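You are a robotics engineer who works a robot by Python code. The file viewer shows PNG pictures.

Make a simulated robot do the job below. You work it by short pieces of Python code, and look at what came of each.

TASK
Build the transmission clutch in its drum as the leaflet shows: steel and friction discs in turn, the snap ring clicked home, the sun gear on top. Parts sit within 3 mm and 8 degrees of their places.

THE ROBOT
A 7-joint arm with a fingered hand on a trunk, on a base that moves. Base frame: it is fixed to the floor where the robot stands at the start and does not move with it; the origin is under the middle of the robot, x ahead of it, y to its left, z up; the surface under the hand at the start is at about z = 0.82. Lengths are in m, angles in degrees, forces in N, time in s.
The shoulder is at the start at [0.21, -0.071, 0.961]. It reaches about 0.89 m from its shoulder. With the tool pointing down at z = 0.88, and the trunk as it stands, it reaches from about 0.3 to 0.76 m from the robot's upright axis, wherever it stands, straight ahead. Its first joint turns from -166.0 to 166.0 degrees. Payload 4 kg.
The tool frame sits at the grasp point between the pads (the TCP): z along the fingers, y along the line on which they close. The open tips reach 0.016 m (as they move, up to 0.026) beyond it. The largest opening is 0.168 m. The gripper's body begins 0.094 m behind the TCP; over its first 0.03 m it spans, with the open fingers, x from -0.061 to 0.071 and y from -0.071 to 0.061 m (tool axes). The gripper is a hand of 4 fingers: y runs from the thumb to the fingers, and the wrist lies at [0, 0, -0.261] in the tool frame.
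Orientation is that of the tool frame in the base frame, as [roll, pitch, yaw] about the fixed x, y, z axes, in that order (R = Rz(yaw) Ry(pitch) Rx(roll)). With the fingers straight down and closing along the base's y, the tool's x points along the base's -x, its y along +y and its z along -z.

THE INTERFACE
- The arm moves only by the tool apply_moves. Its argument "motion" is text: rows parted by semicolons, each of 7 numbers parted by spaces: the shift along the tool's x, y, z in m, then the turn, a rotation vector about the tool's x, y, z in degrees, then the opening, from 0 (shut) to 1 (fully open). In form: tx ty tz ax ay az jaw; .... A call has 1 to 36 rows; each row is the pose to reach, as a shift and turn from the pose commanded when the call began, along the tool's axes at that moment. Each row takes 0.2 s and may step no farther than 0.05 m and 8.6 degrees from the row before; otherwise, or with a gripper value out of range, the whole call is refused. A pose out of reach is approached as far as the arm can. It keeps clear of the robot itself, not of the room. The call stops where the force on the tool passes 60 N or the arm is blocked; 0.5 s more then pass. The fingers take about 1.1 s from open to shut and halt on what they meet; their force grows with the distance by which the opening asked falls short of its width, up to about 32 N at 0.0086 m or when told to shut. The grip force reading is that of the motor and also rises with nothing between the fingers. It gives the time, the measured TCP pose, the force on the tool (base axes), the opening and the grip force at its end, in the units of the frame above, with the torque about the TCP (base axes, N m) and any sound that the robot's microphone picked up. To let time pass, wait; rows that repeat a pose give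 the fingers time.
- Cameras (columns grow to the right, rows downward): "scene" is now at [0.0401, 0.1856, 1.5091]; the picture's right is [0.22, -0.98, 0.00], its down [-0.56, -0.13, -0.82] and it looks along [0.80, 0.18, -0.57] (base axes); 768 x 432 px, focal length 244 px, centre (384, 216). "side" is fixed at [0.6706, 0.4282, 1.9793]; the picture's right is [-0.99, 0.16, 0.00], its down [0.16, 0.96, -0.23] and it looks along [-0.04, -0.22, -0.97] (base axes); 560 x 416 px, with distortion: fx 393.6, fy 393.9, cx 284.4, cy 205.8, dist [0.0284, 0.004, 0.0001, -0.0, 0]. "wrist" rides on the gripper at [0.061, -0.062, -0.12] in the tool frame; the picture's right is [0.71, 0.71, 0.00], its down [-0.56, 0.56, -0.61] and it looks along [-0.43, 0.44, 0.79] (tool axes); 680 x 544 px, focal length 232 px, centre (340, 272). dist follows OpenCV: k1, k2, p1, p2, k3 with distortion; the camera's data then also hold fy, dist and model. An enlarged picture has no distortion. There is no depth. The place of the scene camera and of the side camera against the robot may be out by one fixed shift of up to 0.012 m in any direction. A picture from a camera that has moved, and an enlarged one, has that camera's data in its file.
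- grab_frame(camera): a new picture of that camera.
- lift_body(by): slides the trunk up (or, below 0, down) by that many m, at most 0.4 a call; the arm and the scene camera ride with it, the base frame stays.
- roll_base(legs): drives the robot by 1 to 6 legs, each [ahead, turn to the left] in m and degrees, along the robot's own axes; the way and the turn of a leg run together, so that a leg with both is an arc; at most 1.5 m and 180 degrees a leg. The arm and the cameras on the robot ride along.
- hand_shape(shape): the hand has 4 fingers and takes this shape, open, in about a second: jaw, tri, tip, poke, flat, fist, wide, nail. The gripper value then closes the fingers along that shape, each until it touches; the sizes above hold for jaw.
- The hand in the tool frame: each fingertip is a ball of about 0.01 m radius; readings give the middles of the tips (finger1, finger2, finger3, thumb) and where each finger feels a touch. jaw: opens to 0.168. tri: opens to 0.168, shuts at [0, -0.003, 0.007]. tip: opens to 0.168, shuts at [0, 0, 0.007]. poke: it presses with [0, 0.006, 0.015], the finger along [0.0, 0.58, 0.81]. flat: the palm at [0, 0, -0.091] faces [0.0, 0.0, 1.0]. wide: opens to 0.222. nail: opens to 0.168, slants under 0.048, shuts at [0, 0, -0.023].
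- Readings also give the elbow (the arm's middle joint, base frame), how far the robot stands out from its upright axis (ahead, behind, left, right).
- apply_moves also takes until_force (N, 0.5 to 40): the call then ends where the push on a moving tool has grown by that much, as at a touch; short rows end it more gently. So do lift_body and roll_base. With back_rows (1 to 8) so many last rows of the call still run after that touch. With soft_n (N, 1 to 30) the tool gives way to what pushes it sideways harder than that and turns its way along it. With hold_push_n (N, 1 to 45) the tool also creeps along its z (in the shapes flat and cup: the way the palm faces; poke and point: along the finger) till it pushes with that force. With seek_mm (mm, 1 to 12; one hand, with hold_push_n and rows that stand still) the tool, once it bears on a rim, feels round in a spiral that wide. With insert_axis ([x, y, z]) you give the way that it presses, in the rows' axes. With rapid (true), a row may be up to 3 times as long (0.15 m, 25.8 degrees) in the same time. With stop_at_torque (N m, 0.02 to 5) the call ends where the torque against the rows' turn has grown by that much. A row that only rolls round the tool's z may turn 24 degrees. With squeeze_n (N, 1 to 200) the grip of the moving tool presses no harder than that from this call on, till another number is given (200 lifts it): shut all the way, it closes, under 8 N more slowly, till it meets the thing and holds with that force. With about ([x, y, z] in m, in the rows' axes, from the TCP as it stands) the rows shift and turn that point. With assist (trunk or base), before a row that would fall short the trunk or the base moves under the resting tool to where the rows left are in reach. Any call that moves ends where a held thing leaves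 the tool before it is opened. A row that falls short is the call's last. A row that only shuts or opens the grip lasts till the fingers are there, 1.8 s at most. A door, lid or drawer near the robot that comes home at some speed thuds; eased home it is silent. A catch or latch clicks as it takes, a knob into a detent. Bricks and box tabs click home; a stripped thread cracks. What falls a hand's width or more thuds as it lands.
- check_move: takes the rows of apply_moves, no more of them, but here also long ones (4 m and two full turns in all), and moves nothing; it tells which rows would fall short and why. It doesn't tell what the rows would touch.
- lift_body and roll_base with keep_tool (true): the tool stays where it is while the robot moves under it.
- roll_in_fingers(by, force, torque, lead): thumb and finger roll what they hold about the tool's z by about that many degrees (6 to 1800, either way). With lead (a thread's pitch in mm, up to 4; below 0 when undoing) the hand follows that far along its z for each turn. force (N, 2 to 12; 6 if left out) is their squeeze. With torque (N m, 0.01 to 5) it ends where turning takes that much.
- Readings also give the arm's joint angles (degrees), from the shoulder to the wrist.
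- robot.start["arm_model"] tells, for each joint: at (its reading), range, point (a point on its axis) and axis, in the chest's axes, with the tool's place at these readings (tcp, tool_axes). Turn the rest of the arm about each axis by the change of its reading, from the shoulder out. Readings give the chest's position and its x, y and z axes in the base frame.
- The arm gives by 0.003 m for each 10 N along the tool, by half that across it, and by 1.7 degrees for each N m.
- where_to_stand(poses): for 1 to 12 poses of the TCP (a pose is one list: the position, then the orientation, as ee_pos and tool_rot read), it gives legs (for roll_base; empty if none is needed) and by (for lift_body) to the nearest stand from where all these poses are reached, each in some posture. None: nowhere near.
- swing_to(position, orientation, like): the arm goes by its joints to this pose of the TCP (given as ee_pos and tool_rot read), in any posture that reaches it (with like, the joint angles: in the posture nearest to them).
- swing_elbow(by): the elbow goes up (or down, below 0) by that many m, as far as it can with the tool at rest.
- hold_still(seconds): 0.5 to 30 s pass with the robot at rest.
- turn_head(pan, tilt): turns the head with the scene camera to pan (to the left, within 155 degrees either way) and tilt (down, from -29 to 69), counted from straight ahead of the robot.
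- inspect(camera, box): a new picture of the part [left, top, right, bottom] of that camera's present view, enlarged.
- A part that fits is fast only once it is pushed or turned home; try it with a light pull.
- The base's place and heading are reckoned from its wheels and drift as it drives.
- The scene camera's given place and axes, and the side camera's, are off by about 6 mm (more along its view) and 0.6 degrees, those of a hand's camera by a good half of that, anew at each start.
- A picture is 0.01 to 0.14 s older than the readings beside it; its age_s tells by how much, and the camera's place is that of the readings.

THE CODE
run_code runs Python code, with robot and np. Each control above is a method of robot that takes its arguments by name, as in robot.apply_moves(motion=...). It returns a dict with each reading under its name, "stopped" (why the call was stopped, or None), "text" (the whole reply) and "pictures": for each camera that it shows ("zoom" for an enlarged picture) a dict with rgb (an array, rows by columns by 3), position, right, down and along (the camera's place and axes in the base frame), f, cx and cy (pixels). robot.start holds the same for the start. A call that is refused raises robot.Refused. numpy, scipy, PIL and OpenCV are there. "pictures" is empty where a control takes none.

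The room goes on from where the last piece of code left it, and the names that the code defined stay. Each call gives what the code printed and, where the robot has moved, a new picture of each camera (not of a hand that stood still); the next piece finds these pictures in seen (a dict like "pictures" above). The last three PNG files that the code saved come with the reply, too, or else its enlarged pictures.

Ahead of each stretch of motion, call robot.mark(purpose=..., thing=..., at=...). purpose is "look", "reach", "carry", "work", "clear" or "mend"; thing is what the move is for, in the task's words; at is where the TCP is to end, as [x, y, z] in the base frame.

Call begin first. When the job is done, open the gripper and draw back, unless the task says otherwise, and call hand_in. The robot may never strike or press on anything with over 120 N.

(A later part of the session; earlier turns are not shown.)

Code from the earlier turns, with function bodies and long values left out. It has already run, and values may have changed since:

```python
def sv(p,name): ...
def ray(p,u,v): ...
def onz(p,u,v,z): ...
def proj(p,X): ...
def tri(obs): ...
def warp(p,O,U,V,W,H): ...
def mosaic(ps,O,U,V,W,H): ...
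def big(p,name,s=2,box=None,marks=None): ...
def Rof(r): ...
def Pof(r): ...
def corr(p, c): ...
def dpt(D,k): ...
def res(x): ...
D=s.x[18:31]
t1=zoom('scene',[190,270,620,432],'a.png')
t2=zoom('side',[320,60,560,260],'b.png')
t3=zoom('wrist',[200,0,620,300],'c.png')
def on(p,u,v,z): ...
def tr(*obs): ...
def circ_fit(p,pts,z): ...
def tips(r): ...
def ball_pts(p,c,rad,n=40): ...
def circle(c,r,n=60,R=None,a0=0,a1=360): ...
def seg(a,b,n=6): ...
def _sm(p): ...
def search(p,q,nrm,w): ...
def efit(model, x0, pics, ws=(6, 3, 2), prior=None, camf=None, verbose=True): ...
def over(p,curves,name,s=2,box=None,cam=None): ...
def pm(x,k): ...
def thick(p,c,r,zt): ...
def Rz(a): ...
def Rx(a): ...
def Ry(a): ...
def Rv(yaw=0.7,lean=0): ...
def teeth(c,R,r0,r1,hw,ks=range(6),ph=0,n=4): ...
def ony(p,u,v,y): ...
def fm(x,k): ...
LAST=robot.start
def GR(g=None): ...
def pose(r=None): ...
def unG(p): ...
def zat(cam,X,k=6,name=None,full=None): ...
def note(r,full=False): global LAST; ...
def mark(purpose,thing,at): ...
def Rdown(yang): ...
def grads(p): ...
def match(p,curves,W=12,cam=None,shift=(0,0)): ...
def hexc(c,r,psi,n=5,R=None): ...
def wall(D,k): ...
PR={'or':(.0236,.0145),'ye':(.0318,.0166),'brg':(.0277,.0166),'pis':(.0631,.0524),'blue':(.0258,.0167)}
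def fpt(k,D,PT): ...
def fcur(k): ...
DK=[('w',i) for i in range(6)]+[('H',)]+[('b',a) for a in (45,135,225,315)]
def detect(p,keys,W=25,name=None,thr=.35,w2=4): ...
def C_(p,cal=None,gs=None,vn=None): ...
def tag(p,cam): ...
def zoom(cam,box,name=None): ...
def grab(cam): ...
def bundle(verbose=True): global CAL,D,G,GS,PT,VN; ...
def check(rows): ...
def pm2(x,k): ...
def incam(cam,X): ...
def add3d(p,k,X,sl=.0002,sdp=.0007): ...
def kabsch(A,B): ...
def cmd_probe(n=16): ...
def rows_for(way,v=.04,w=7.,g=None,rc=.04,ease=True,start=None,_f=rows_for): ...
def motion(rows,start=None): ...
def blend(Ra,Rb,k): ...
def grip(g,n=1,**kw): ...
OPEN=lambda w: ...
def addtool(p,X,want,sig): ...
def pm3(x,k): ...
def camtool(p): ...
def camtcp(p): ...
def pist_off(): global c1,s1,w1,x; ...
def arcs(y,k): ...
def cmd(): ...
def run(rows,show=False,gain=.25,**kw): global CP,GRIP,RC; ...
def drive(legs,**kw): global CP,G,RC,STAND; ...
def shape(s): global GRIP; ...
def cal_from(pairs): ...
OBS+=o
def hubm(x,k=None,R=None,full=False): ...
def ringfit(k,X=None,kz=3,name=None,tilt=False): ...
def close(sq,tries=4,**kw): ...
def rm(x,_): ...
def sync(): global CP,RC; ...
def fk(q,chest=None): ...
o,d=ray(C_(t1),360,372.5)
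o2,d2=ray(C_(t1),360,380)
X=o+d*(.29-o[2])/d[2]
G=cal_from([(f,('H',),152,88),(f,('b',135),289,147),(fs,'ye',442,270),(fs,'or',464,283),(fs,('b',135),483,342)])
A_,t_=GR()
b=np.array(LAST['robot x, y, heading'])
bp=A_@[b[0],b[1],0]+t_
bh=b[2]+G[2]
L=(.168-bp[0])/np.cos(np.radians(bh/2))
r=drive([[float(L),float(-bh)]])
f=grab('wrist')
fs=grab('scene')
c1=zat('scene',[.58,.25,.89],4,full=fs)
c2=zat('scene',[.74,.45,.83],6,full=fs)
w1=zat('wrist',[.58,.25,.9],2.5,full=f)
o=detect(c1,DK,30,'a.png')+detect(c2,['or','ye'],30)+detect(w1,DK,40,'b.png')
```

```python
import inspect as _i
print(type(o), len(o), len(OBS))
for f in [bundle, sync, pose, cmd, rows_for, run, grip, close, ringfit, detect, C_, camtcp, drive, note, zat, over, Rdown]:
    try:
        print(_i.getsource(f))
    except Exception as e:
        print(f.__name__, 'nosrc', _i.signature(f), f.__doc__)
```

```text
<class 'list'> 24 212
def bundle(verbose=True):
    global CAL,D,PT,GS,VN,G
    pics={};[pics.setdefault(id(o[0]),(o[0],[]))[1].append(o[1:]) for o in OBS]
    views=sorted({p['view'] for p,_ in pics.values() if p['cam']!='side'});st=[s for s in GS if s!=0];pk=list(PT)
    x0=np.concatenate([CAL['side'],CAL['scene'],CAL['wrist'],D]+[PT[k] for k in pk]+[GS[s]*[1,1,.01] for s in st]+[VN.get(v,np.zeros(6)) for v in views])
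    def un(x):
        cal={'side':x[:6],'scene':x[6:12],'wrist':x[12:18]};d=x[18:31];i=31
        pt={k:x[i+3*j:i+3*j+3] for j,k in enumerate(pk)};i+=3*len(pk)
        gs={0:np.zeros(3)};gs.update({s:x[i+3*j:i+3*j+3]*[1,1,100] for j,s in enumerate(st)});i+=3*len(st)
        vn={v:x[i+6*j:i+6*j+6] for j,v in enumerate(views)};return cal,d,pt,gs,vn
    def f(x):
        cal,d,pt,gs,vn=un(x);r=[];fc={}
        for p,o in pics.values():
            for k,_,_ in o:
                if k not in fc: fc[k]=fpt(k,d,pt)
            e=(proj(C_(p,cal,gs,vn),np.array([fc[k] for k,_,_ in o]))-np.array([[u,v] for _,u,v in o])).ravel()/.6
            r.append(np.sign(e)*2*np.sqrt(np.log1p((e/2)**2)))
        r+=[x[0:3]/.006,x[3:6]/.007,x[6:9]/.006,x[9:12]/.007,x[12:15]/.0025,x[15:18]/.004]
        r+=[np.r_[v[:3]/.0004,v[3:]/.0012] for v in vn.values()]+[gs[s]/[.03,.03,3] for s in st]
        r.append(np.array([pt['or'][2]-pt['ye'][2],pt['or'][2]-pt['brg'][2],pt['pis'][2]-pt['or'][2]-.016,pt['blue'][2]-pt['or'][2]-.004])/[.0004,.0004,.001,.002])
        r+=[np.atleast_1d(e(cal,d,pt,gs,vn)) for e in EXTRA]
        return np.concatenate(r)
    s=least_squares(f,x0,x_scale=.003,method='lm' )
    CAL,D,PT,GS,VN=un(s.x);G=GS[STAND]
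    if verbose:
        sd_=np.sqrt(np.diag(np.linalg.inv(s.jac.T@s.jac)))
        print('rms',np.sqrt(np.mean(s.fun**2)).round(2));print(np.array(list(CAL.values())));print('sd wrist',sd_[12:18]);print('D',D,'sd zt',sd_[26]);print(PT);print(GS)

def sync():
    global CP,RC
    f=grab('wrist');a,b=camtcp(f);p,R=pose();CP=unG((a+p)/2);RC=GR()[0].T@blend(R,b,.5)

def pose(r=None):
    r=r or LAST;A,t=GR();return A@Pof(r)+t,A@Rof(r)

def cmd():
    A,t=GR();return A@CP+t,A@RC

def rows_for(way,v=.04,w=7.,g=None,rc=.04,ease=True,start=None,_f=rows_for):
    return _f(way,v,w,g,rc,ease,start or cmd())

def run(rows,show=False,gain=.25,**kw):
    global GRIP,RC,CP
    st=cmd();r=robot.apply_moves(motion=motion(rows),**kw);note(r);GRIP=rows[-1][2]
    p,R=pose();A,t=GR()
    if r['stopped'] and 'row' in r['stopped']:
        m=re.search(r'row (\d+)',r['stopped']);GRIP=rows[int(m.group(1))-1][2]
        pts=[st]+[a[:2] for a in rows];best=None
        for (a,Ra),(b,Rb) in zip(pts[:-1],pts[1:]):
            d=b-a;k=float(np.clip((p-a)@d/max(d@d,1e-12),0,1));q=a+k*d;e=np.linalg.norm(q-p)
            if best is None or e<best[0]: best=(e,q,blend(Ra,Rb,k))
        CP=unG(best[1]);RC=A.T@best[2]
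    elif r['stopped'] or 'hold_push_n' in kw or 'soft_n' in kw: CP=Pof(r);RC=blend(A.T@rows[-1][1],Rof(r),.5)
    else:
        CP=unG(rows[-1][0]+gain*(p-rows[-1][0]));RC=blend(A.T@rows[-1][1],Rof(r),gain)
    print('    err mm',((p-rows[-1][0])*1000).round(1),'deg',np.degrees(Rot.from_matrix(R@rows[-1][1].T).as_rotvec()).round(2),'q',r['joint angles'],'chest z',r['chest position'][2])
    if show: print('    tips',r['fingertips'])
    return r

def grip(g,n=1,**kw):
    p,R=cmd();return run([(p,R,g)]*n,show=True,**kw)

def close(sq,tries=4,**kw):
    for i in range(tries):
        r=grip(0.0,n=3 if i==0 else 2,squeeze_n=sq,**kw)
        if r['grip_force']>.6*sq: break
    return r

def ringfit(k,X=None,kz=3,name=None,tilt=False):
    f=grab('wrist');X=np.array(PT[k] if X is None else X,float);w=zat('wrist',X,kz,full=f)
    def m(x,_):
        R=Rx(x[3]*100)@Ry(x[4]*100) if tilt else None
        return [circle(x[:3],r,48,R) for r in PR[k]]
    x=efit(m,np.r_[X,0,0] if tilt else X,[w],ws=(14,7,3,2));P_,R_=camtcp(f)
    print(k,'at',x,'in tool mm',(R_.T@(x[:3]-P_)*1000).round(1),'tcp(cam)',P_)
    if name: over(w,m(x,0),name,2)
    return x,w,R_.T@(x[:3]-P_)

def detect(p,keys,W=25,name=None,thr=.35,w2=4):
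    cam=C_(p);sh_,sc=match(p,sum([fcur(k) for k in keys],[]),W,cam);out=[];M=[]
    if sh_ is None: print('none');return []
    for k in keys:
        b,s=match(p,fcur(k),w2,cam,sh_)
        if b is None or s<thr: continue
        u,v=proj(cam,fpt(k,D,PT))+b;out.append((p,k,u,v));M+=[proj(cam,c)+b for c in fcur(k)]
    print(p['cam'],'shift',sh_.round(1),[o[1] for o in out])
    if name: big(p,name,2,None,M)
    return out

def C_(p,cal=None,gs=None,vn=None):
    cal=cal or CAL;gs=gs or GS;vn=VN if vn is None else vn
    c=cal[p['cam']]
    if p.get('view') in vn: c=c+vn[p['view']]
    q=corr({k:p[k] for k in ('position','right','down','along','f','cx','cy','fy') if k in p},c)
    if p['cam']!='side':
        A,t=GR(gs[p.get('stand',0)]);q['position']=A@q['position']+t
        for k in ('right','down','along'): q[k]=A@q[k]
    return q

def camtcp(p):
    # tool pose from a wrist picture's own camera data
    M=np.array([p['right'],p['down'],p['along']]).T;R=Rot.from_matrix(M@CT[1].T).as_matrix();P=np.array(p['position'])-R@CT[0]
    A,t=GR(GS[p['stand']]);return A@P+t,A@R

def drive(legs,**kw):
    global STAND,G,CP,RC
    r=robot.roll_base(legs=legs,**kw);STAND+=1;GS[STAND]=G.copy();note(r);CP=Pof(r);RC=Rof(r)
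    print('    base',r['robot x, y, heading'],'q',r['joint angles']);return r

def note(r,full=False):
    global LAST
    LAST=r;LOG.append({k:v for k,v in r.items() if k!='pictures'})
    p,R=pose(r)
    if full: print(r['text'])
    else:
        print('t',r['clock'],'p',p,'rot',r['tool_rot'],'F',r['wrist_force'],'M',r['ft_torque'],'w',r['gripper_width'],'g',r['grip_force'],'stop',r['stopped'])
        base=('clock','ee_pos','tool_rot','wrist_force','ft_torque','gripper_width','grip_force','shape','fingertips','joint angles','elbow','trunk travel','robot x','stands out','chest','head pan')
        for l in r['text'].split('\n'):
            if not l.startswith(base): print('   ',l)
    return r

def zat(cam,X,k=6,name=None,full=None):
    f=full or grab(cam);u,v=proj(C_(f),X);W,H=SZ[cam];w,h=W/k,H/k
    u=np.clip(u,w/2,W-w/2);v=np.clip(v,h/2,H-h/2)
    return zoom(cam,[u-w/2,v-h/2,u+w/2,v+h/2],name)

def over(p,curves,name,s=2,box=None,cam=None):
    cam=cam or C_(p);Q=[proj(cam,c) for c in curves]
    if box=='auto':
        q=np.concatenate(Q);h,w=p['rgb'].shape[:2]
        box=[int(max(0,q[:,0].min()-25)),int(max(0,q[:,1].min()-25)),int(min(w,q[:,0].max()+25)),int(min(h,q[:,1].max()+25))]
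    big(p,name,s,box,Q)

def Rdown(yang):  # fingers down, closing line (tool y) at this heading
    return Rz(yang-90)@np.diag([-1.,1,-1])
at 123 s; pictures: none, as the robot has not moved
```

```python
print([ (x[0]['cam'],x[0].get('stand'),x[1]) for x in o])
OBS+=o; o=[]; bundle(); sync(); print(cmd())
fw=grab('wrist'); fs=grab('scene'); fd=grab('side')
sv(fw,'w') if False else None
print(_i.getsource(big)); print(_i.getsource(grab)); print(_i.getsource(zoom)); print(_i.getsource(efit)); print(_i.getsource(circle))
big(fw,'w',1.5); big(fs,'s',1.5); big(fd,'d',2)
```

```text
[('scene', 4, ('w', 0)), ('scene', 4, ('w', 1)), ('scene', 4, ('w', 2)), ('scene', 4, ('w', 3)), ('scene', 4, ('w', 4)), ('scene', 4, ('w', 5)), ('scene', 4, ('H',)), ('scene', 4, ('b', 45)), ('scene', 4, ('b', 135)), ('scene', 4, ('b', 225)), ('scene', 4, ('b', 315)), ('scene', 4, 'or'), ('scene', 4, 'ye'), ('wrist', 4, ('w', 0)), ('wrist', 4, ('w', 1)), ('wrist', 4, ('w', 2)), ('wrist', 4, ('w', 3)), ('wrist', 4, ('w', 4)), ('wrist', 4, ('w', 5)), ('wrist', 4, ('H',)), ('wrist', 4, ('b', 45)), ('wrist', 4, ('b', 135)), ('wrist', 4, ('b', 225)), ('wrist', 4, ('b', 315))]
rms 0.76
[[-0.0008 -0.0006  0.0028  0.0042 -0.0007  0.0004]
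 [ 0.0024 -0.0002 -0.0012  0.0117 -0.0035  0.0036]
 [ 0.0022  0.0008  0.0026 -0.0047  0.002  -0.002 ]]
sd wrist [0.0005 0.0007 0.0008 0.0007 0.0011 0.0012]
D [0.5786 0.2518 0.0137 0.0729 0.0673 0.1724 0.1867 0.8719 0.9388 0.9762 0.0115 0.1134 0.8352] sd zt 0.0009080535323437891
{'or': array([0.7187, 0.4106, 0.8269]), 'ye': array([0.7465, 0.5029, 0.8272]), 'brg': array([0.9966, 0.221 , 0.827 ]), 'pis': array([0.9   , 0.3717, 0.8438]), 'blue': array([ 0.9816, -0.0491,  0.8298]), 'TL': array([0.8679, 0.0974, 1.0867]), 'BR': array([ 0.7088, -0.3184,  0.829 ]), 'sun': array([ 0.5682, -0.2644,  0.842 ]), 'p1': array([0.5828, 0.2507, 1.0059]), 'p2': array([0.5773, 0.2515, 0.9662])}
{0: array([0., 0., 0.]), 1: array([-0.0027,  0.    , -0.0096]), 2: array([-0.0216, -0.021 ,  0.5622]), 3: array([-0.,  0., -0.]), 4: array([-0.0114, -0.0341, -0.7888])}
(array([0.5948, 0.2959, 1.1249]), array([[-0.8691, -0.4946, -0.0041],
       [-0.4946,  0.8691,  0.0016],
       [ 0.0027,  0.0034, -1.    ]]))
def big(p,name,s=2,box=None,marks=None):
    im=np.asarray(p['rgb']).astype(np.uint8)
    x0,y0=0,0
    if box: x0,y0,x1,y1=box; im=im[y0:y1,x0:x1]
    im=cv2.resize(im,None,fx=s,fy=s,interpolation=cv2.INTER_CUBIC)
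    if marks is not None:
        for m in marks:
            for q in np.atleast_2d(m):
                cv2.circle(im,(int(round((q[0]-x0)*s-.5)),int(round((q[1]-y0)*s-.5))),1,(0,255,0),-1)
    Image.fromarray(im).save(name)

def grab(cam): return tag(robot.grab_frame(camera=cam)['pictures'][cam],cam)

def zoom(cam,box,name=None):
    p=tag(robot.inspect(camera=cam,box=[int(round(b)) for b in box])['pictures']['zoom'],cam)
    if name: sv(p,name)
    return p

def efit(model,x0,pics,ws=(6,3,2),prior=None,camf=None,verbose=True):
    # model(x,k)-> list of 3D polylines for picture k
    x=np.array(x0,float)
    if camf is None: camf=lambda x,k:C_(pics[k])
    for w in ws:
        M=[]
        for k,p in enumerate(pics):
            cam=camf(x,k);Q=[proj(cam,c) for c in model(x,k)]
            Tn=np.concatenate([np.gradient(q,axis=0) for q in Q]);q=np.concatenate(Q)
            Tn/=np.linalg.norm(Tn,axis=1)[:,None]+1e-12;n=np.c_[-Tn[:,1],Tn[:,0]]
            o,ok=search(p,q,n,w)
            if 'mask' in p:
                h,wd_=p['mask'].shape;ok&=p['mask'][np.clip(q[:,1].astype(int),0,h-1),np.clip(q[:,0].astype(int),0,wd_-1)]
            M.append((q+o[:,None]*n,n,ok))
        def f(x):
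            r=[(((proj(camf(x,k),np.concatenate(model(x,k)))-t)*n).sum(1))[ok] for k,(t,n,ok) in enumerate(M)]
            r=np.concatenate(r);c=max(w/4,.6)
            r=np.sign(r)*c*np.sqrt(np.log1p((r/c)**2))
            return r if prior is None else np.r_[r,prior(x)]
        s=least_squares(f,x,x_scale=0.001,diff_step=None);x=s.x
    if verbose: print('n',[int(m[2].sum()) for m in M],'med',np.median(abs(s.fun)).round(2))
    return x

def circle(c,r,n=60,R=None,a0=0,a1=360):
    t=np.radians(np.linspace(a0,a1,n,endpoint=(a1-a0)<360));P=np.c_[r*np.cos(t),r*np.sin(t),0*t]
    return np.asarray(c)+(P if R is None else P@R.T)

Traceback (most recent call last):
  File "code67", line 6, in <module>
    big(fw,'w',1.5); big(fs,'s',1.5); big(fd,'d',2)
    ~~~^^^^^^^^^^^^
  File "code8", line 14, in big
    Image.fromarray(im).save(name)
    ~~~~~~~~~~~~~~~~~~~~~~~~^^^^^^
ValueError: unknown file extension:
at 123 s; pictures: none, as the robot has not moved
```

```python
big(fw,'w.png',1.5); big(fs,'s.png',1.5); big(fd,'d.png',2)
```

```text
at 123 s; pictures: w.png, s.png, d.png
```

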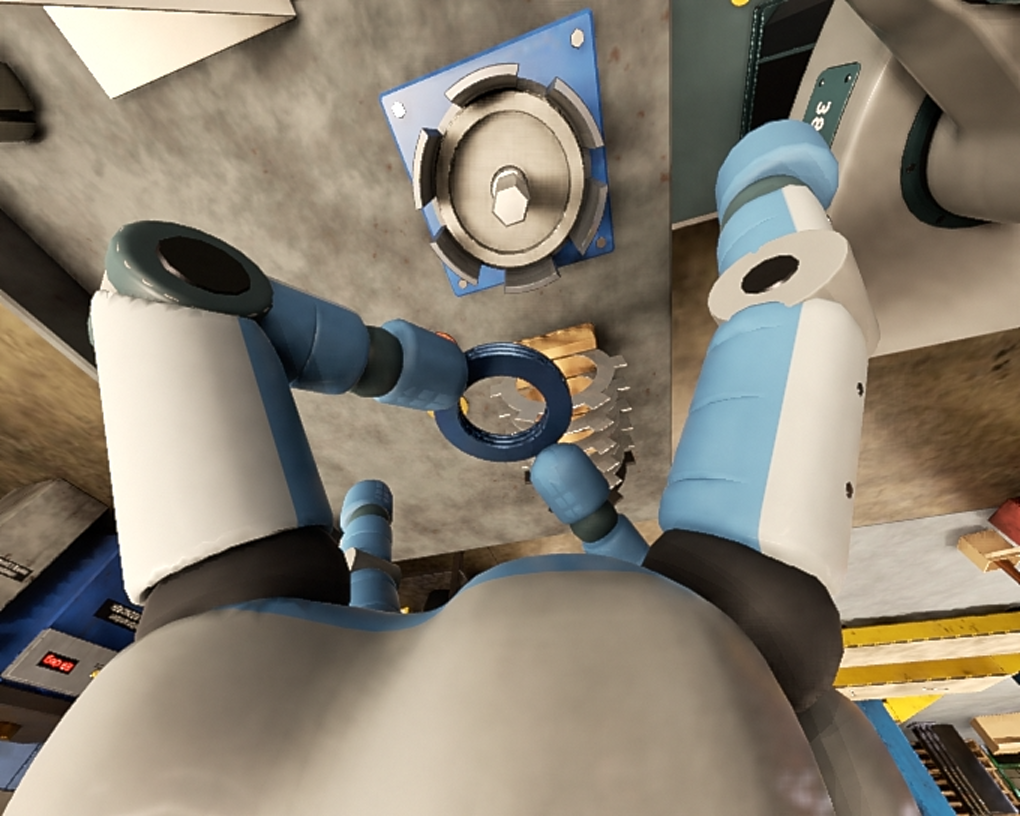

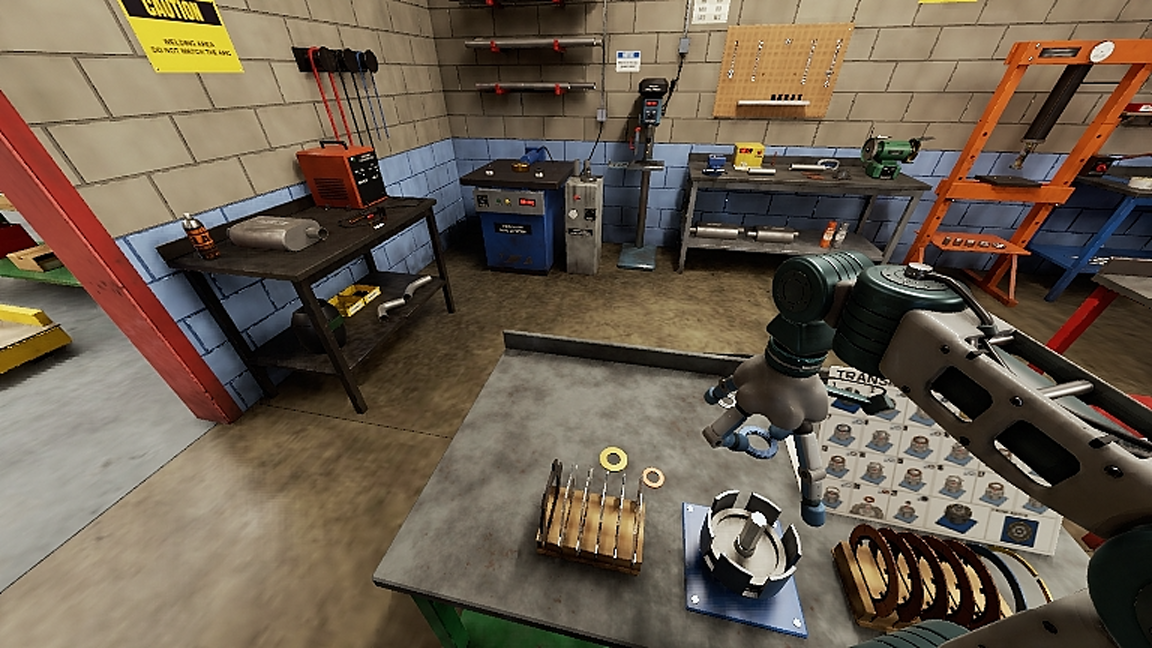

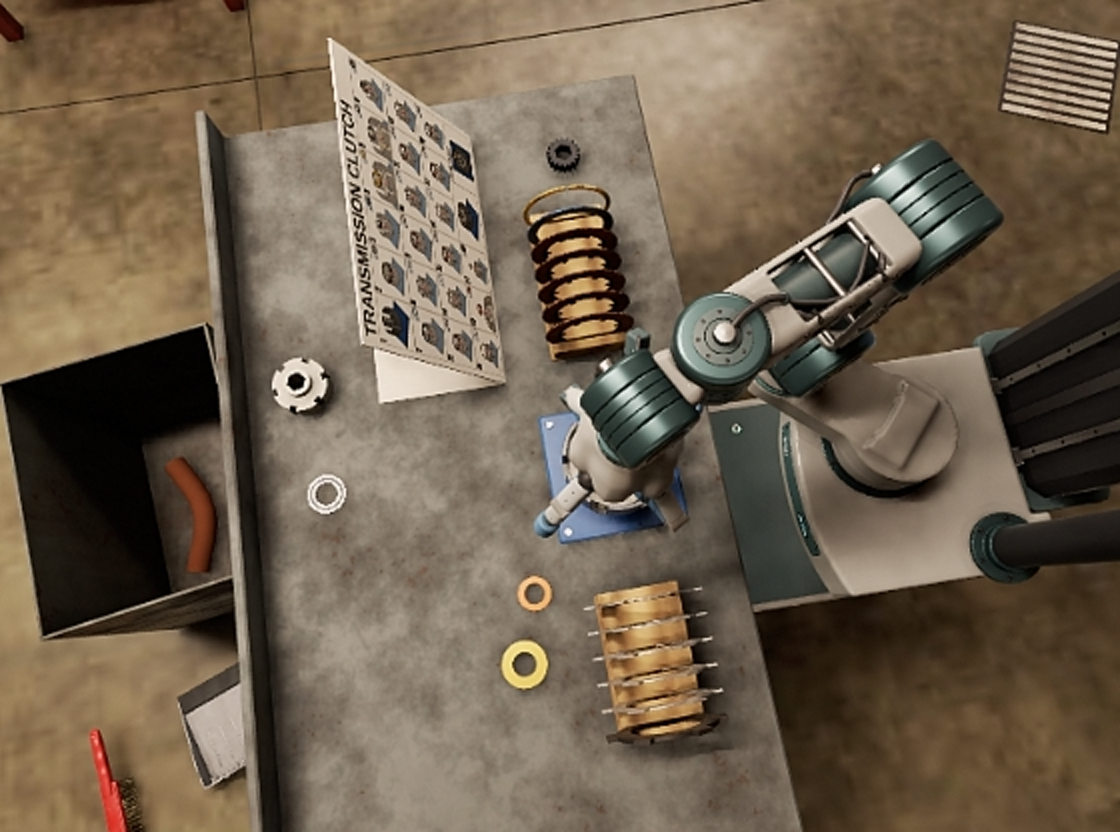

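```python
print(DK, PR)
Rt=Rdown(90+np.degrees(D[2])+30)
mark('carry','wave spring (blue ring)',[D[0],D[1],0.903])
r=run(rows_for([([D[0],D[1],1.03],Rt),([D[0],D[1],0.985],Rt)],v=.035,rc=.04),show=True)
f=grab('wrist');P_,R_=camtcp(f);print(P_)
big(f,'w.png',1.5)
```

```text
[('w', 0), ('w', 1), ('w', 2), ('w', 3), ('w', 4), ('w', 5), ('H',), ('b', 45), ('b', 135), ('b', 225), ('b', 315)] {'or': (0.0236, 0.0145), 'ye': (0.0318, 0.0166), 'brg': (0.0277, 0.0166), 'pis': (0.0631, 0.0524), 'blue': (0.0264, 0.0173)}
t 124.4 p [0.5781 0.2502 0.985 ] rot [179.9, 0.1, -148.5] F [0.8, -0.2, -1.7] M [-0.02, 0.01, 0.0] w 0.0402 g 5.3 stop None
    touch: [-, [-0.0025, 0.0255, -0.0138], -, [0.004, -0.0265, -0.0126]]
    joints allow a turn about the tool's z of: [310.0, -70.0]
    err mm [-0.4 -1.6 -0. ] deg [ 0.14 -0.03 -0.07] q [49.7, -70.2, -8.7, 131.1, -0.2, 57.5, -100.3] chest z 1.1042
    tips [[0.101, 0.0003, 0.0031], [0.0, 0.0291, -0.0235], [-0.1016, -0.0006, 0.0029], [0.0001, -0.0293, -0.0226]]
[0.5769 0.2511 0.9854]
at 124 s; pictures: scene, wrist, side, w.png
```

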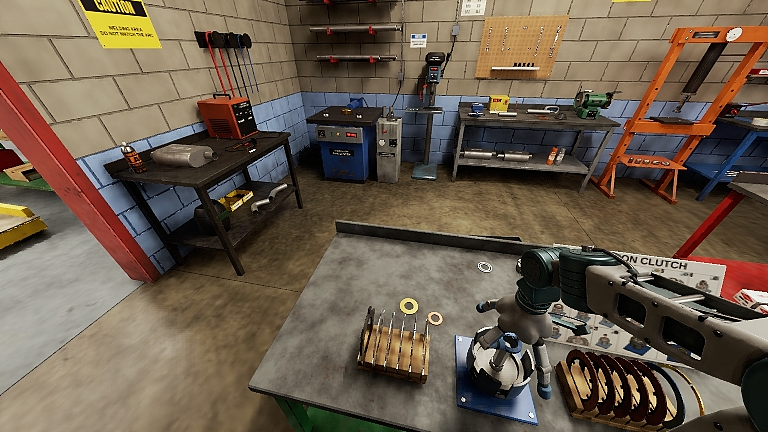

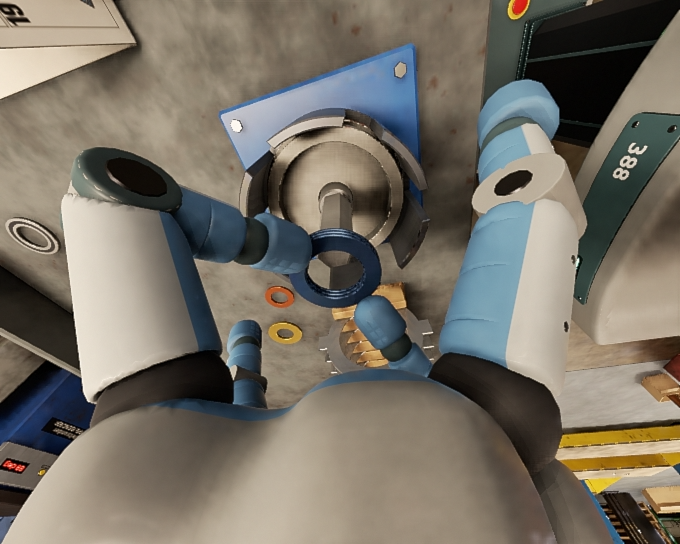

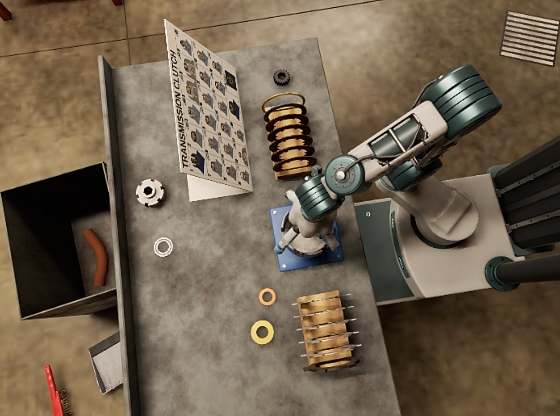

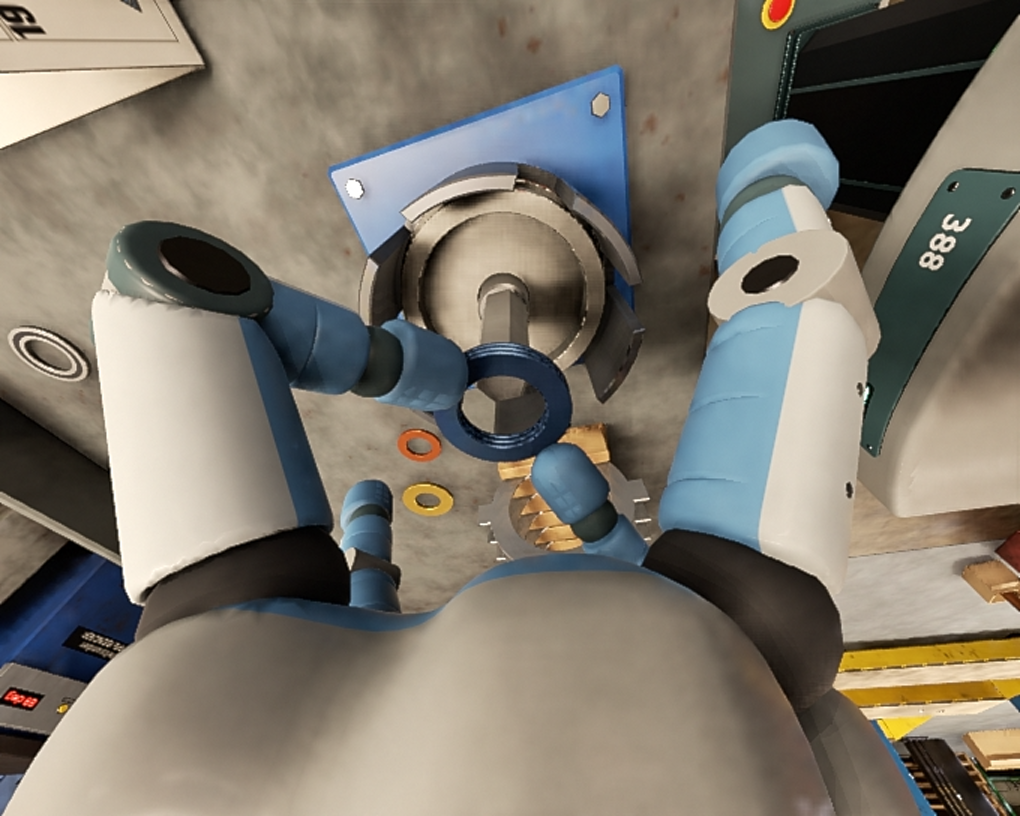

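```python
def drumfit(name=None,kz=2.6,parts=('w',),pis=True):
    f=grab('wrist');w=zat('wrist',[D[0],D[1],.93],kz,full=f)
    def m(x,_):
        d=D.copy();d[:2]=x[:2];d[2]=x[2]*10;d[8]+=x[3];d[9]+=x[3]
        c=sum([wall(d,k) for k in range(6)],[])
        if pis: c+=[circle([x[0],x[1],.894+x[3]],r,48) for r in PR['pis']]
        return c
    x=efit(m,[D[0],D[1],D[2]/10,0],[w],ws=(8,5,3,2),prior=lambda x:[x[3]/.002]);P_,R_=camtcp(f)
    print('drum seen at',x[:2],'psi',np.degrees(x[2]*10).round(2),'dz',x[3].round(4),'minus tcp(cam) mm',((x[:2]-P_[:2])*1000).round(1),'tcp(cam)',P_)
    if name: over(w,m(x,0),name,2)
    return x,P_,R_
x,P_,R_=drumfit('a.png')
xr,w,off=ringfit('blue',P_+R_@[0,0,-.0157],4,'b.png')
```

```text
n [166] med 0.47
drum seen at [0.5783 0.2511] psi 0.72 dz 0.0013 minus tcp(cam) mm [ 1.4 -0. ] tcp(cam) [0.5769 0.2511 0.9854]
n [74] med 0.7
blue at [0.5771 0.2502 1.0018] in tool mm [  0.3  -0.8 -16.4] tcp(cam) [0.5769 0.2511 0.9854]
at 124 s; pictures: a.png, b.png
```

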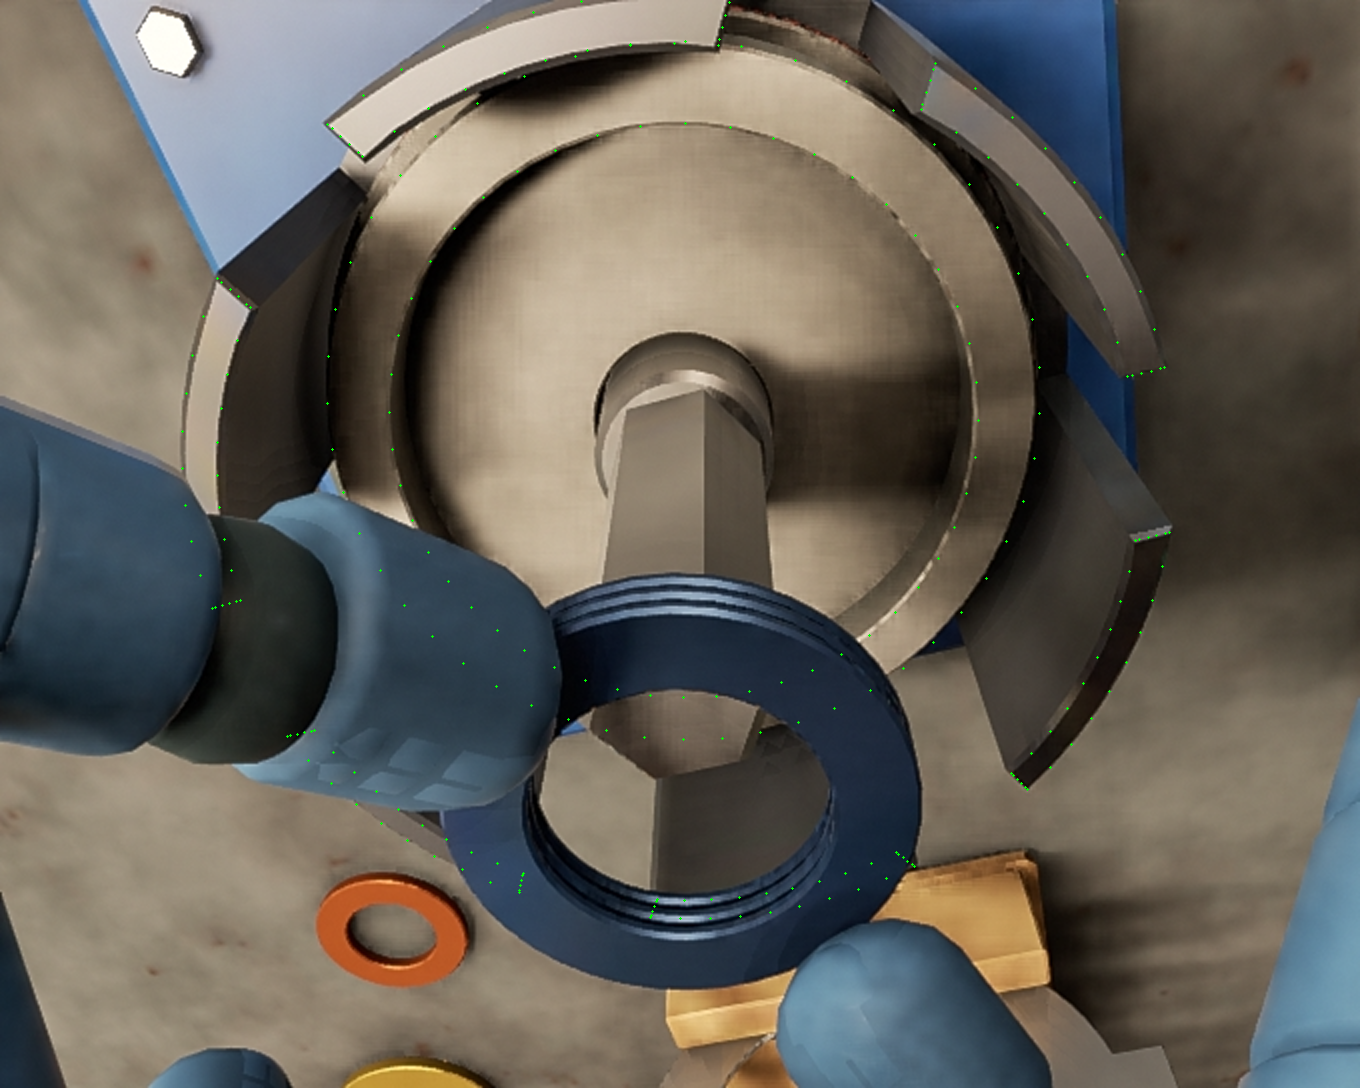

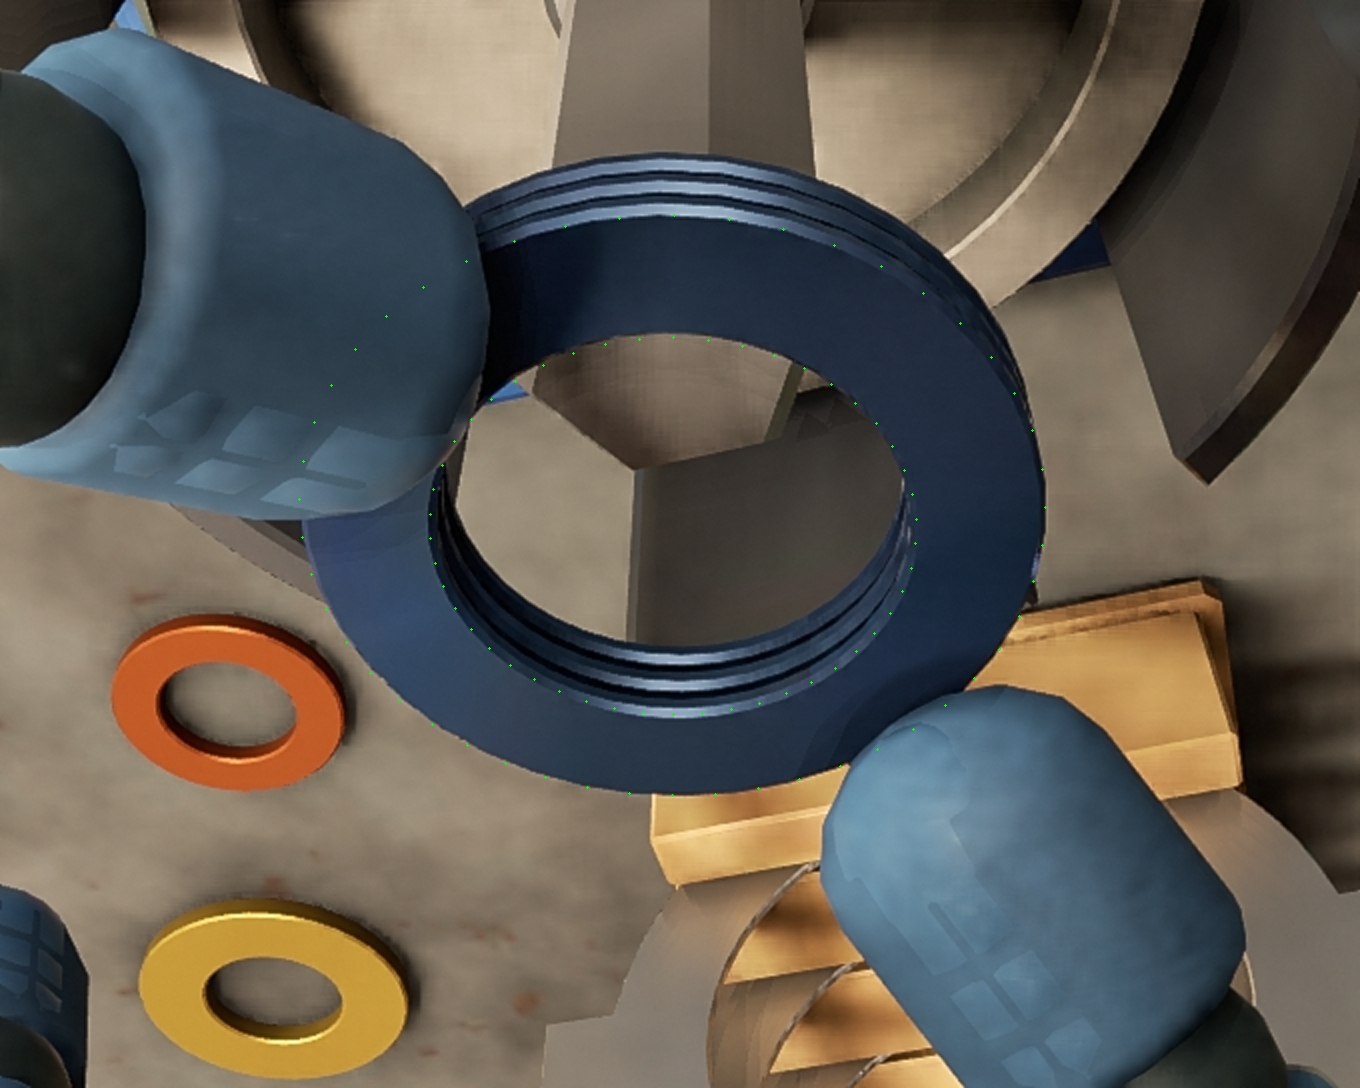

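```python
p0,R0=cmd();print(p0)
tg=p0+[.0013,.0004,0]
r=run(rows_for([([tg[0],tg[1],.98],Rt),([tg[0],tg[1],.925],Rt)],v=.012,rc=0.003),show=True,until_force=4)
x,P_,R_=drumfit('a.png')
```

```text
[0.5785 0.2514 0.985 ]
t 127.2 p [0.5795 0.2514 0.923 ] rot [179.9, 0.2, -148.5] F [0.2, 0.0, -0.3] M [0.01, -0.01, -0.03] w 0.0402 g 4.7 stop None
    touch: [-, [-0.0033, 0.0248, -0.0148], -, [0.0045, -0.0263, -0.0133]]
    joints allow a turn about the tool's z of: [280.0, -70.0]
    err mm [-0.3 -0.4 -2. ] deg [ 0.19 -0.12 -0.07] q [49.0, -69.2, -0.5, 136.8, -0.1, 43.6, -100.7] chest z 1.1042
    tips [[0.101, 0.0003, 0.0031], [0.0, 0.0291, -0.0235], [-0.1016, -0.0006, 0.0029], [0.0001, -0.0293, -0.0226]]
n [123] med 0.51
drum seen at [0.5795 0.2517] psi 0.85 dz 0.0013 minus tcp(cam) mm [-0.9  0.2] tcp(cam) [0.5804 0.2515 0.9238]
at 127 s; pictures: scene, wrist, side, a.png
```

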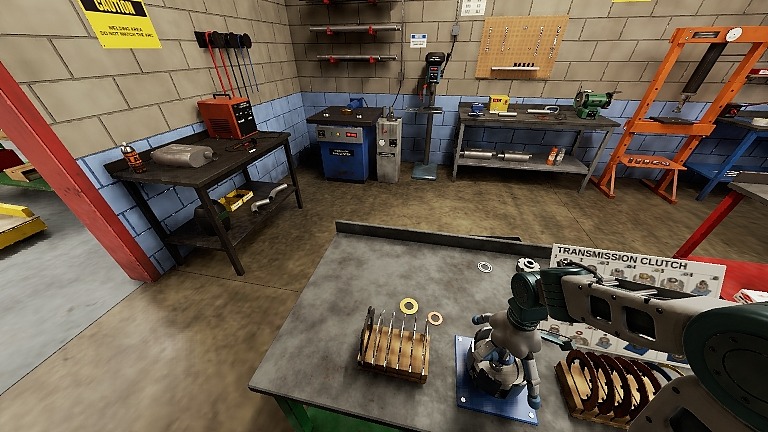

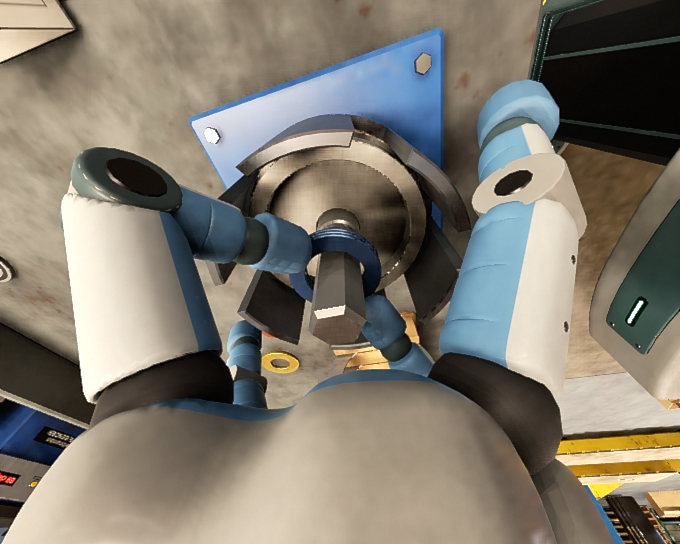

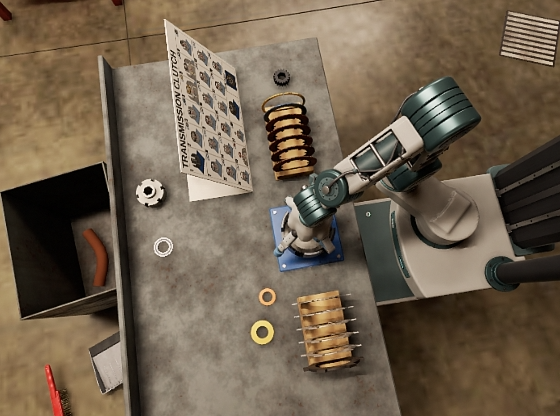

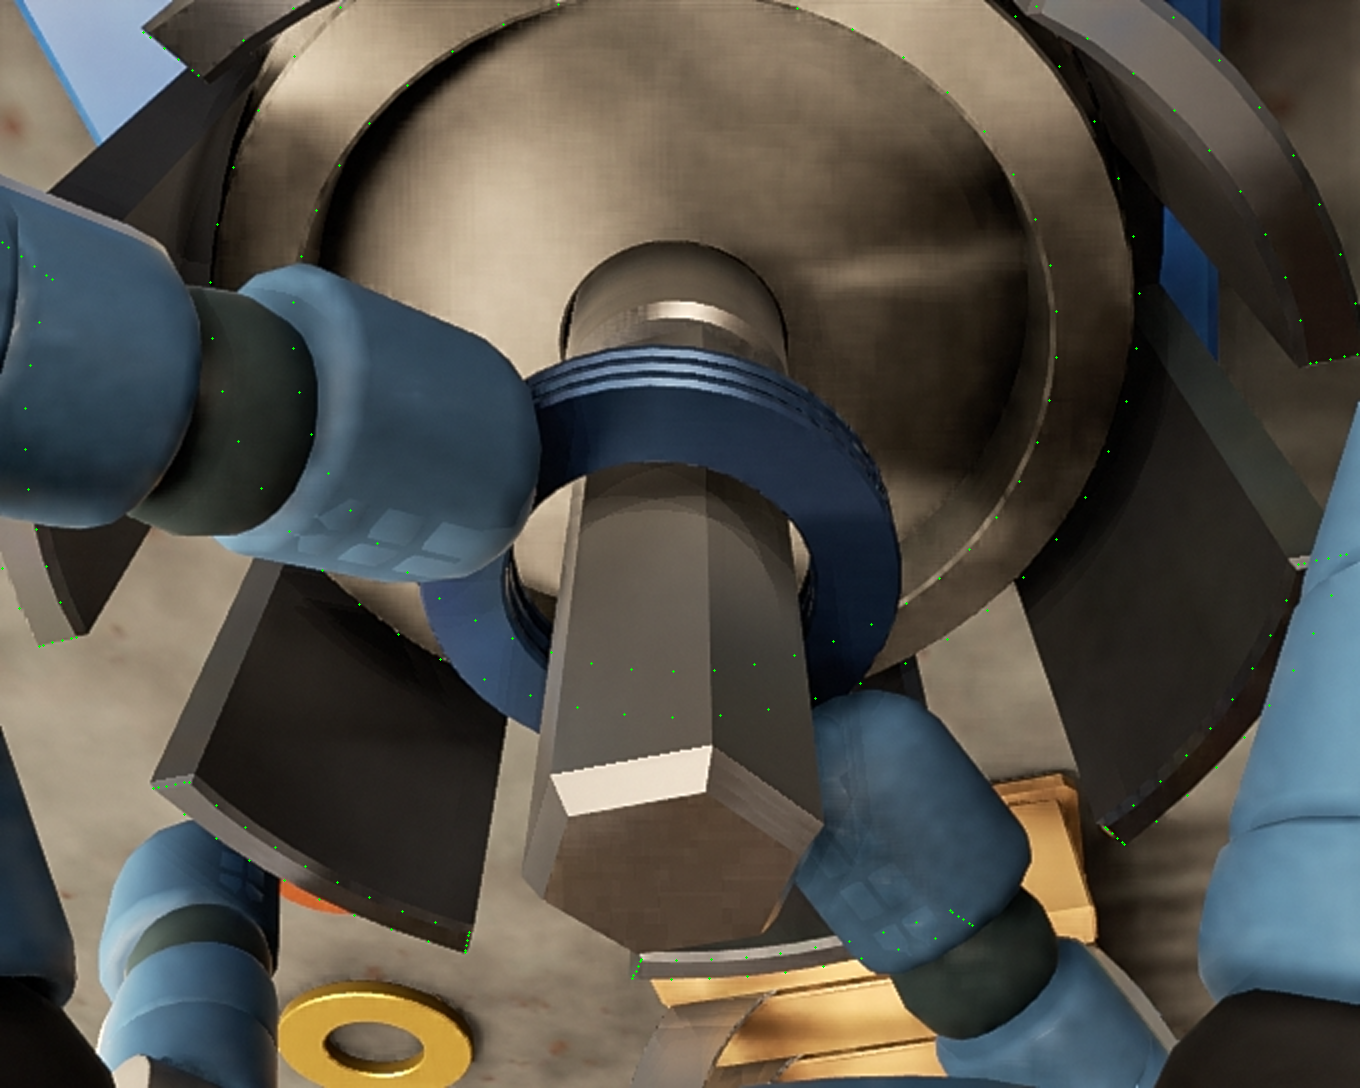

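```python
p0,R0=cmd();tg=p0+[-.0005,.0003,0]
r=run(rows_for([([tg[0],tg[1],.892],Rt)],v=.004),show=True,until_force=3)
x,P_,R_=drumfit('a.png')
```

```text
t 129.9 p [0.5805 0.2519 0.8956] rot [180.0, 0.2, -148.6] F [0.9, 0.1, 0.8] M [0.05, -0.02, 0.01] w 0.0402 g 5.2 stop stopped in row 10: the force on the tool changed by as much as was asked; the commanded pose now lies on the row's line, as far along as the tool got
    touch: [[0.073, -0.0001, -0.0421], [-0.0033, 0.0247, -0.0134], [-0.0732, 0.001, -0.0408], [0.0039, -0.0268, -0.0128]]
    joints allow a turn about the tool's z of: [270.0, -70.0]
    stopped in row 10: the force on the tool changed by as much as was asked; the commanded pose now lies on the row's line, as far along as the tool got
    err mm [ 1.3 -0.1  3.6] deg [ 0.1  -0.17 -0.17] q [51.6, -72.4, 5.7, 136.8, -0.1, 37.4, -100.0] chest z 1.1037
    tips [[0.101, 0.0003, 0.0031], [0.0, 0.0291, -0.0235], [-0.1029, -0.0001, 0.0022], [0.0001, -0.0293, -0.0226]]
n [67] med 0.54
drum seen at [0.5793 0.2513] psi 0.75 dz 0.0015 minus tcp(cam) mm [-0.5 -0.6] tcp(cam) [0.5798 0.2519 0.8966]
at 130 s; pictures: scene, wrist, side, a.png
```

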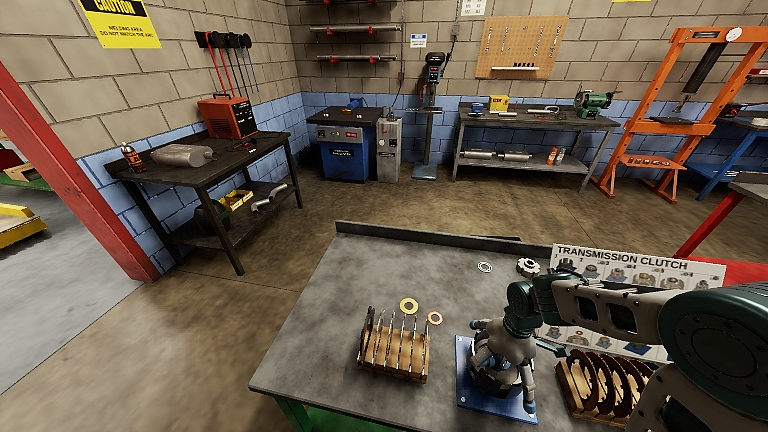

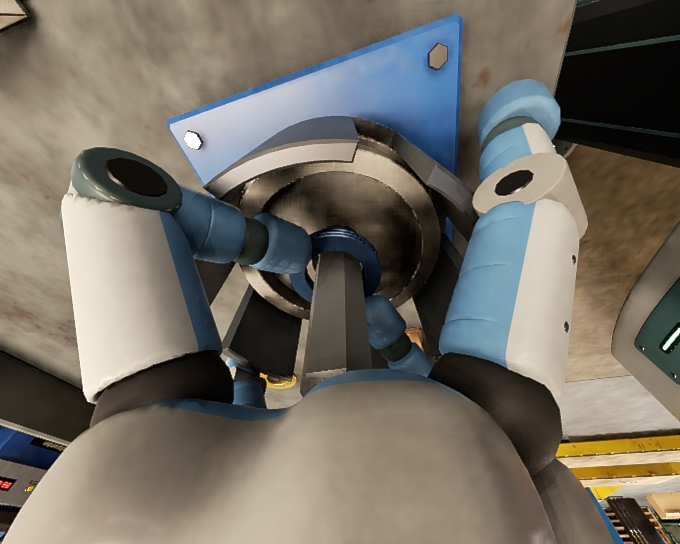

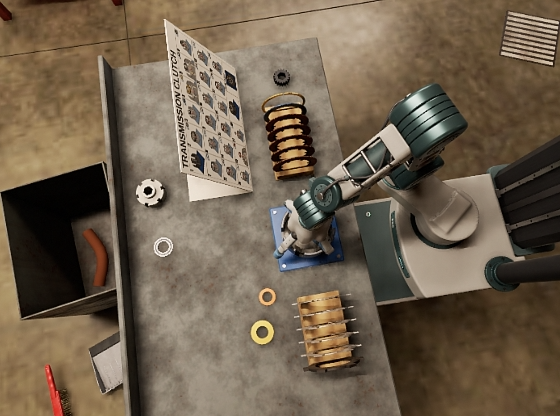

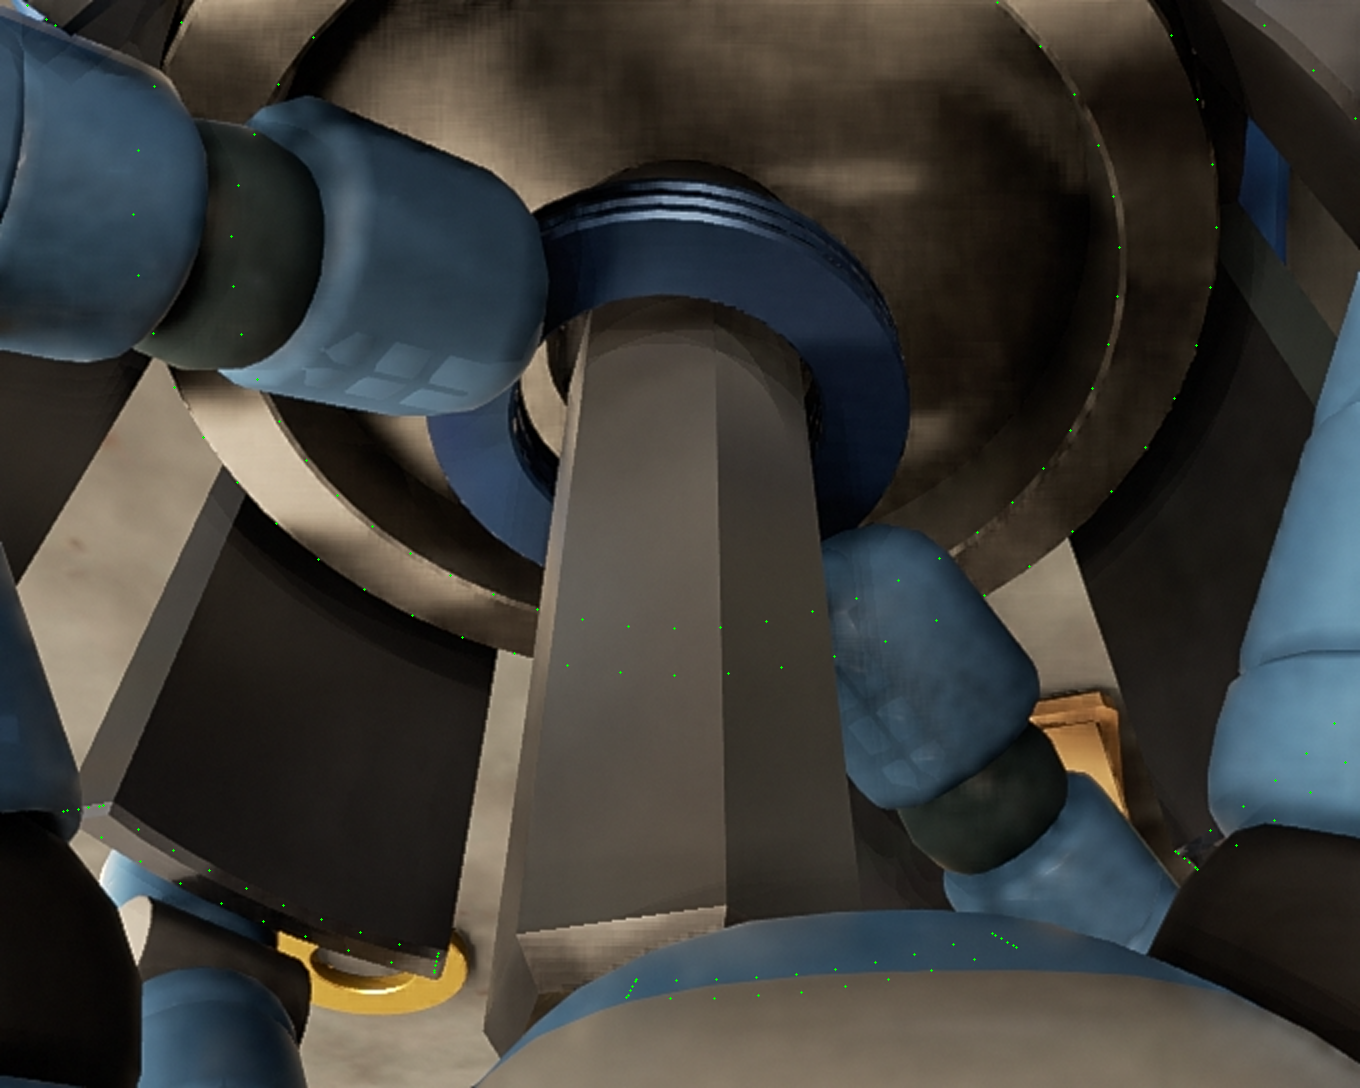

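```python
mark('clear','wave spring (blue ring)',[D[0],D[1],1.02])
r=grip(OPEN(.05),n=3)
f=grab('wrist');w=zat('wrist',[D[0],D[1],.89],3.5,'a.png',full=f)
```

```text
t 131.6 p [0.5801 0.2519 0.8953] rot [180.0, 0.1, -148.6] F [1.0, 0.1, 0.1] M [-0.05, 0.03, 0.02] w 0.0501 g 0.0 stop None
    mean force: [0.81, -0.06, 0.51]
    touch: [[0.0721, 0.0008, -0.0415], -, [-0.0738, 0.0006, -0.0423], -]
    joints allow a turn about the tool's z of: [270.0, -70.0]
    err mm [ 0.8 -0.1 -0.3] deg [ 0.05 -0.08 -0.17] q [51.5, -72.4, 5.7, 136.8, -0.1, 37.4, -99.9] chest z 1.1037
    tips [[0.101, 0.0003, 0.0031], [-0.0005, 0.0327, -0.0215], [-0.1029, -0.0001, 0.0022], [0.0001, -0.0345, -0.0199]]
at 132 s; pictures: scene, wrist, side, a.png
```

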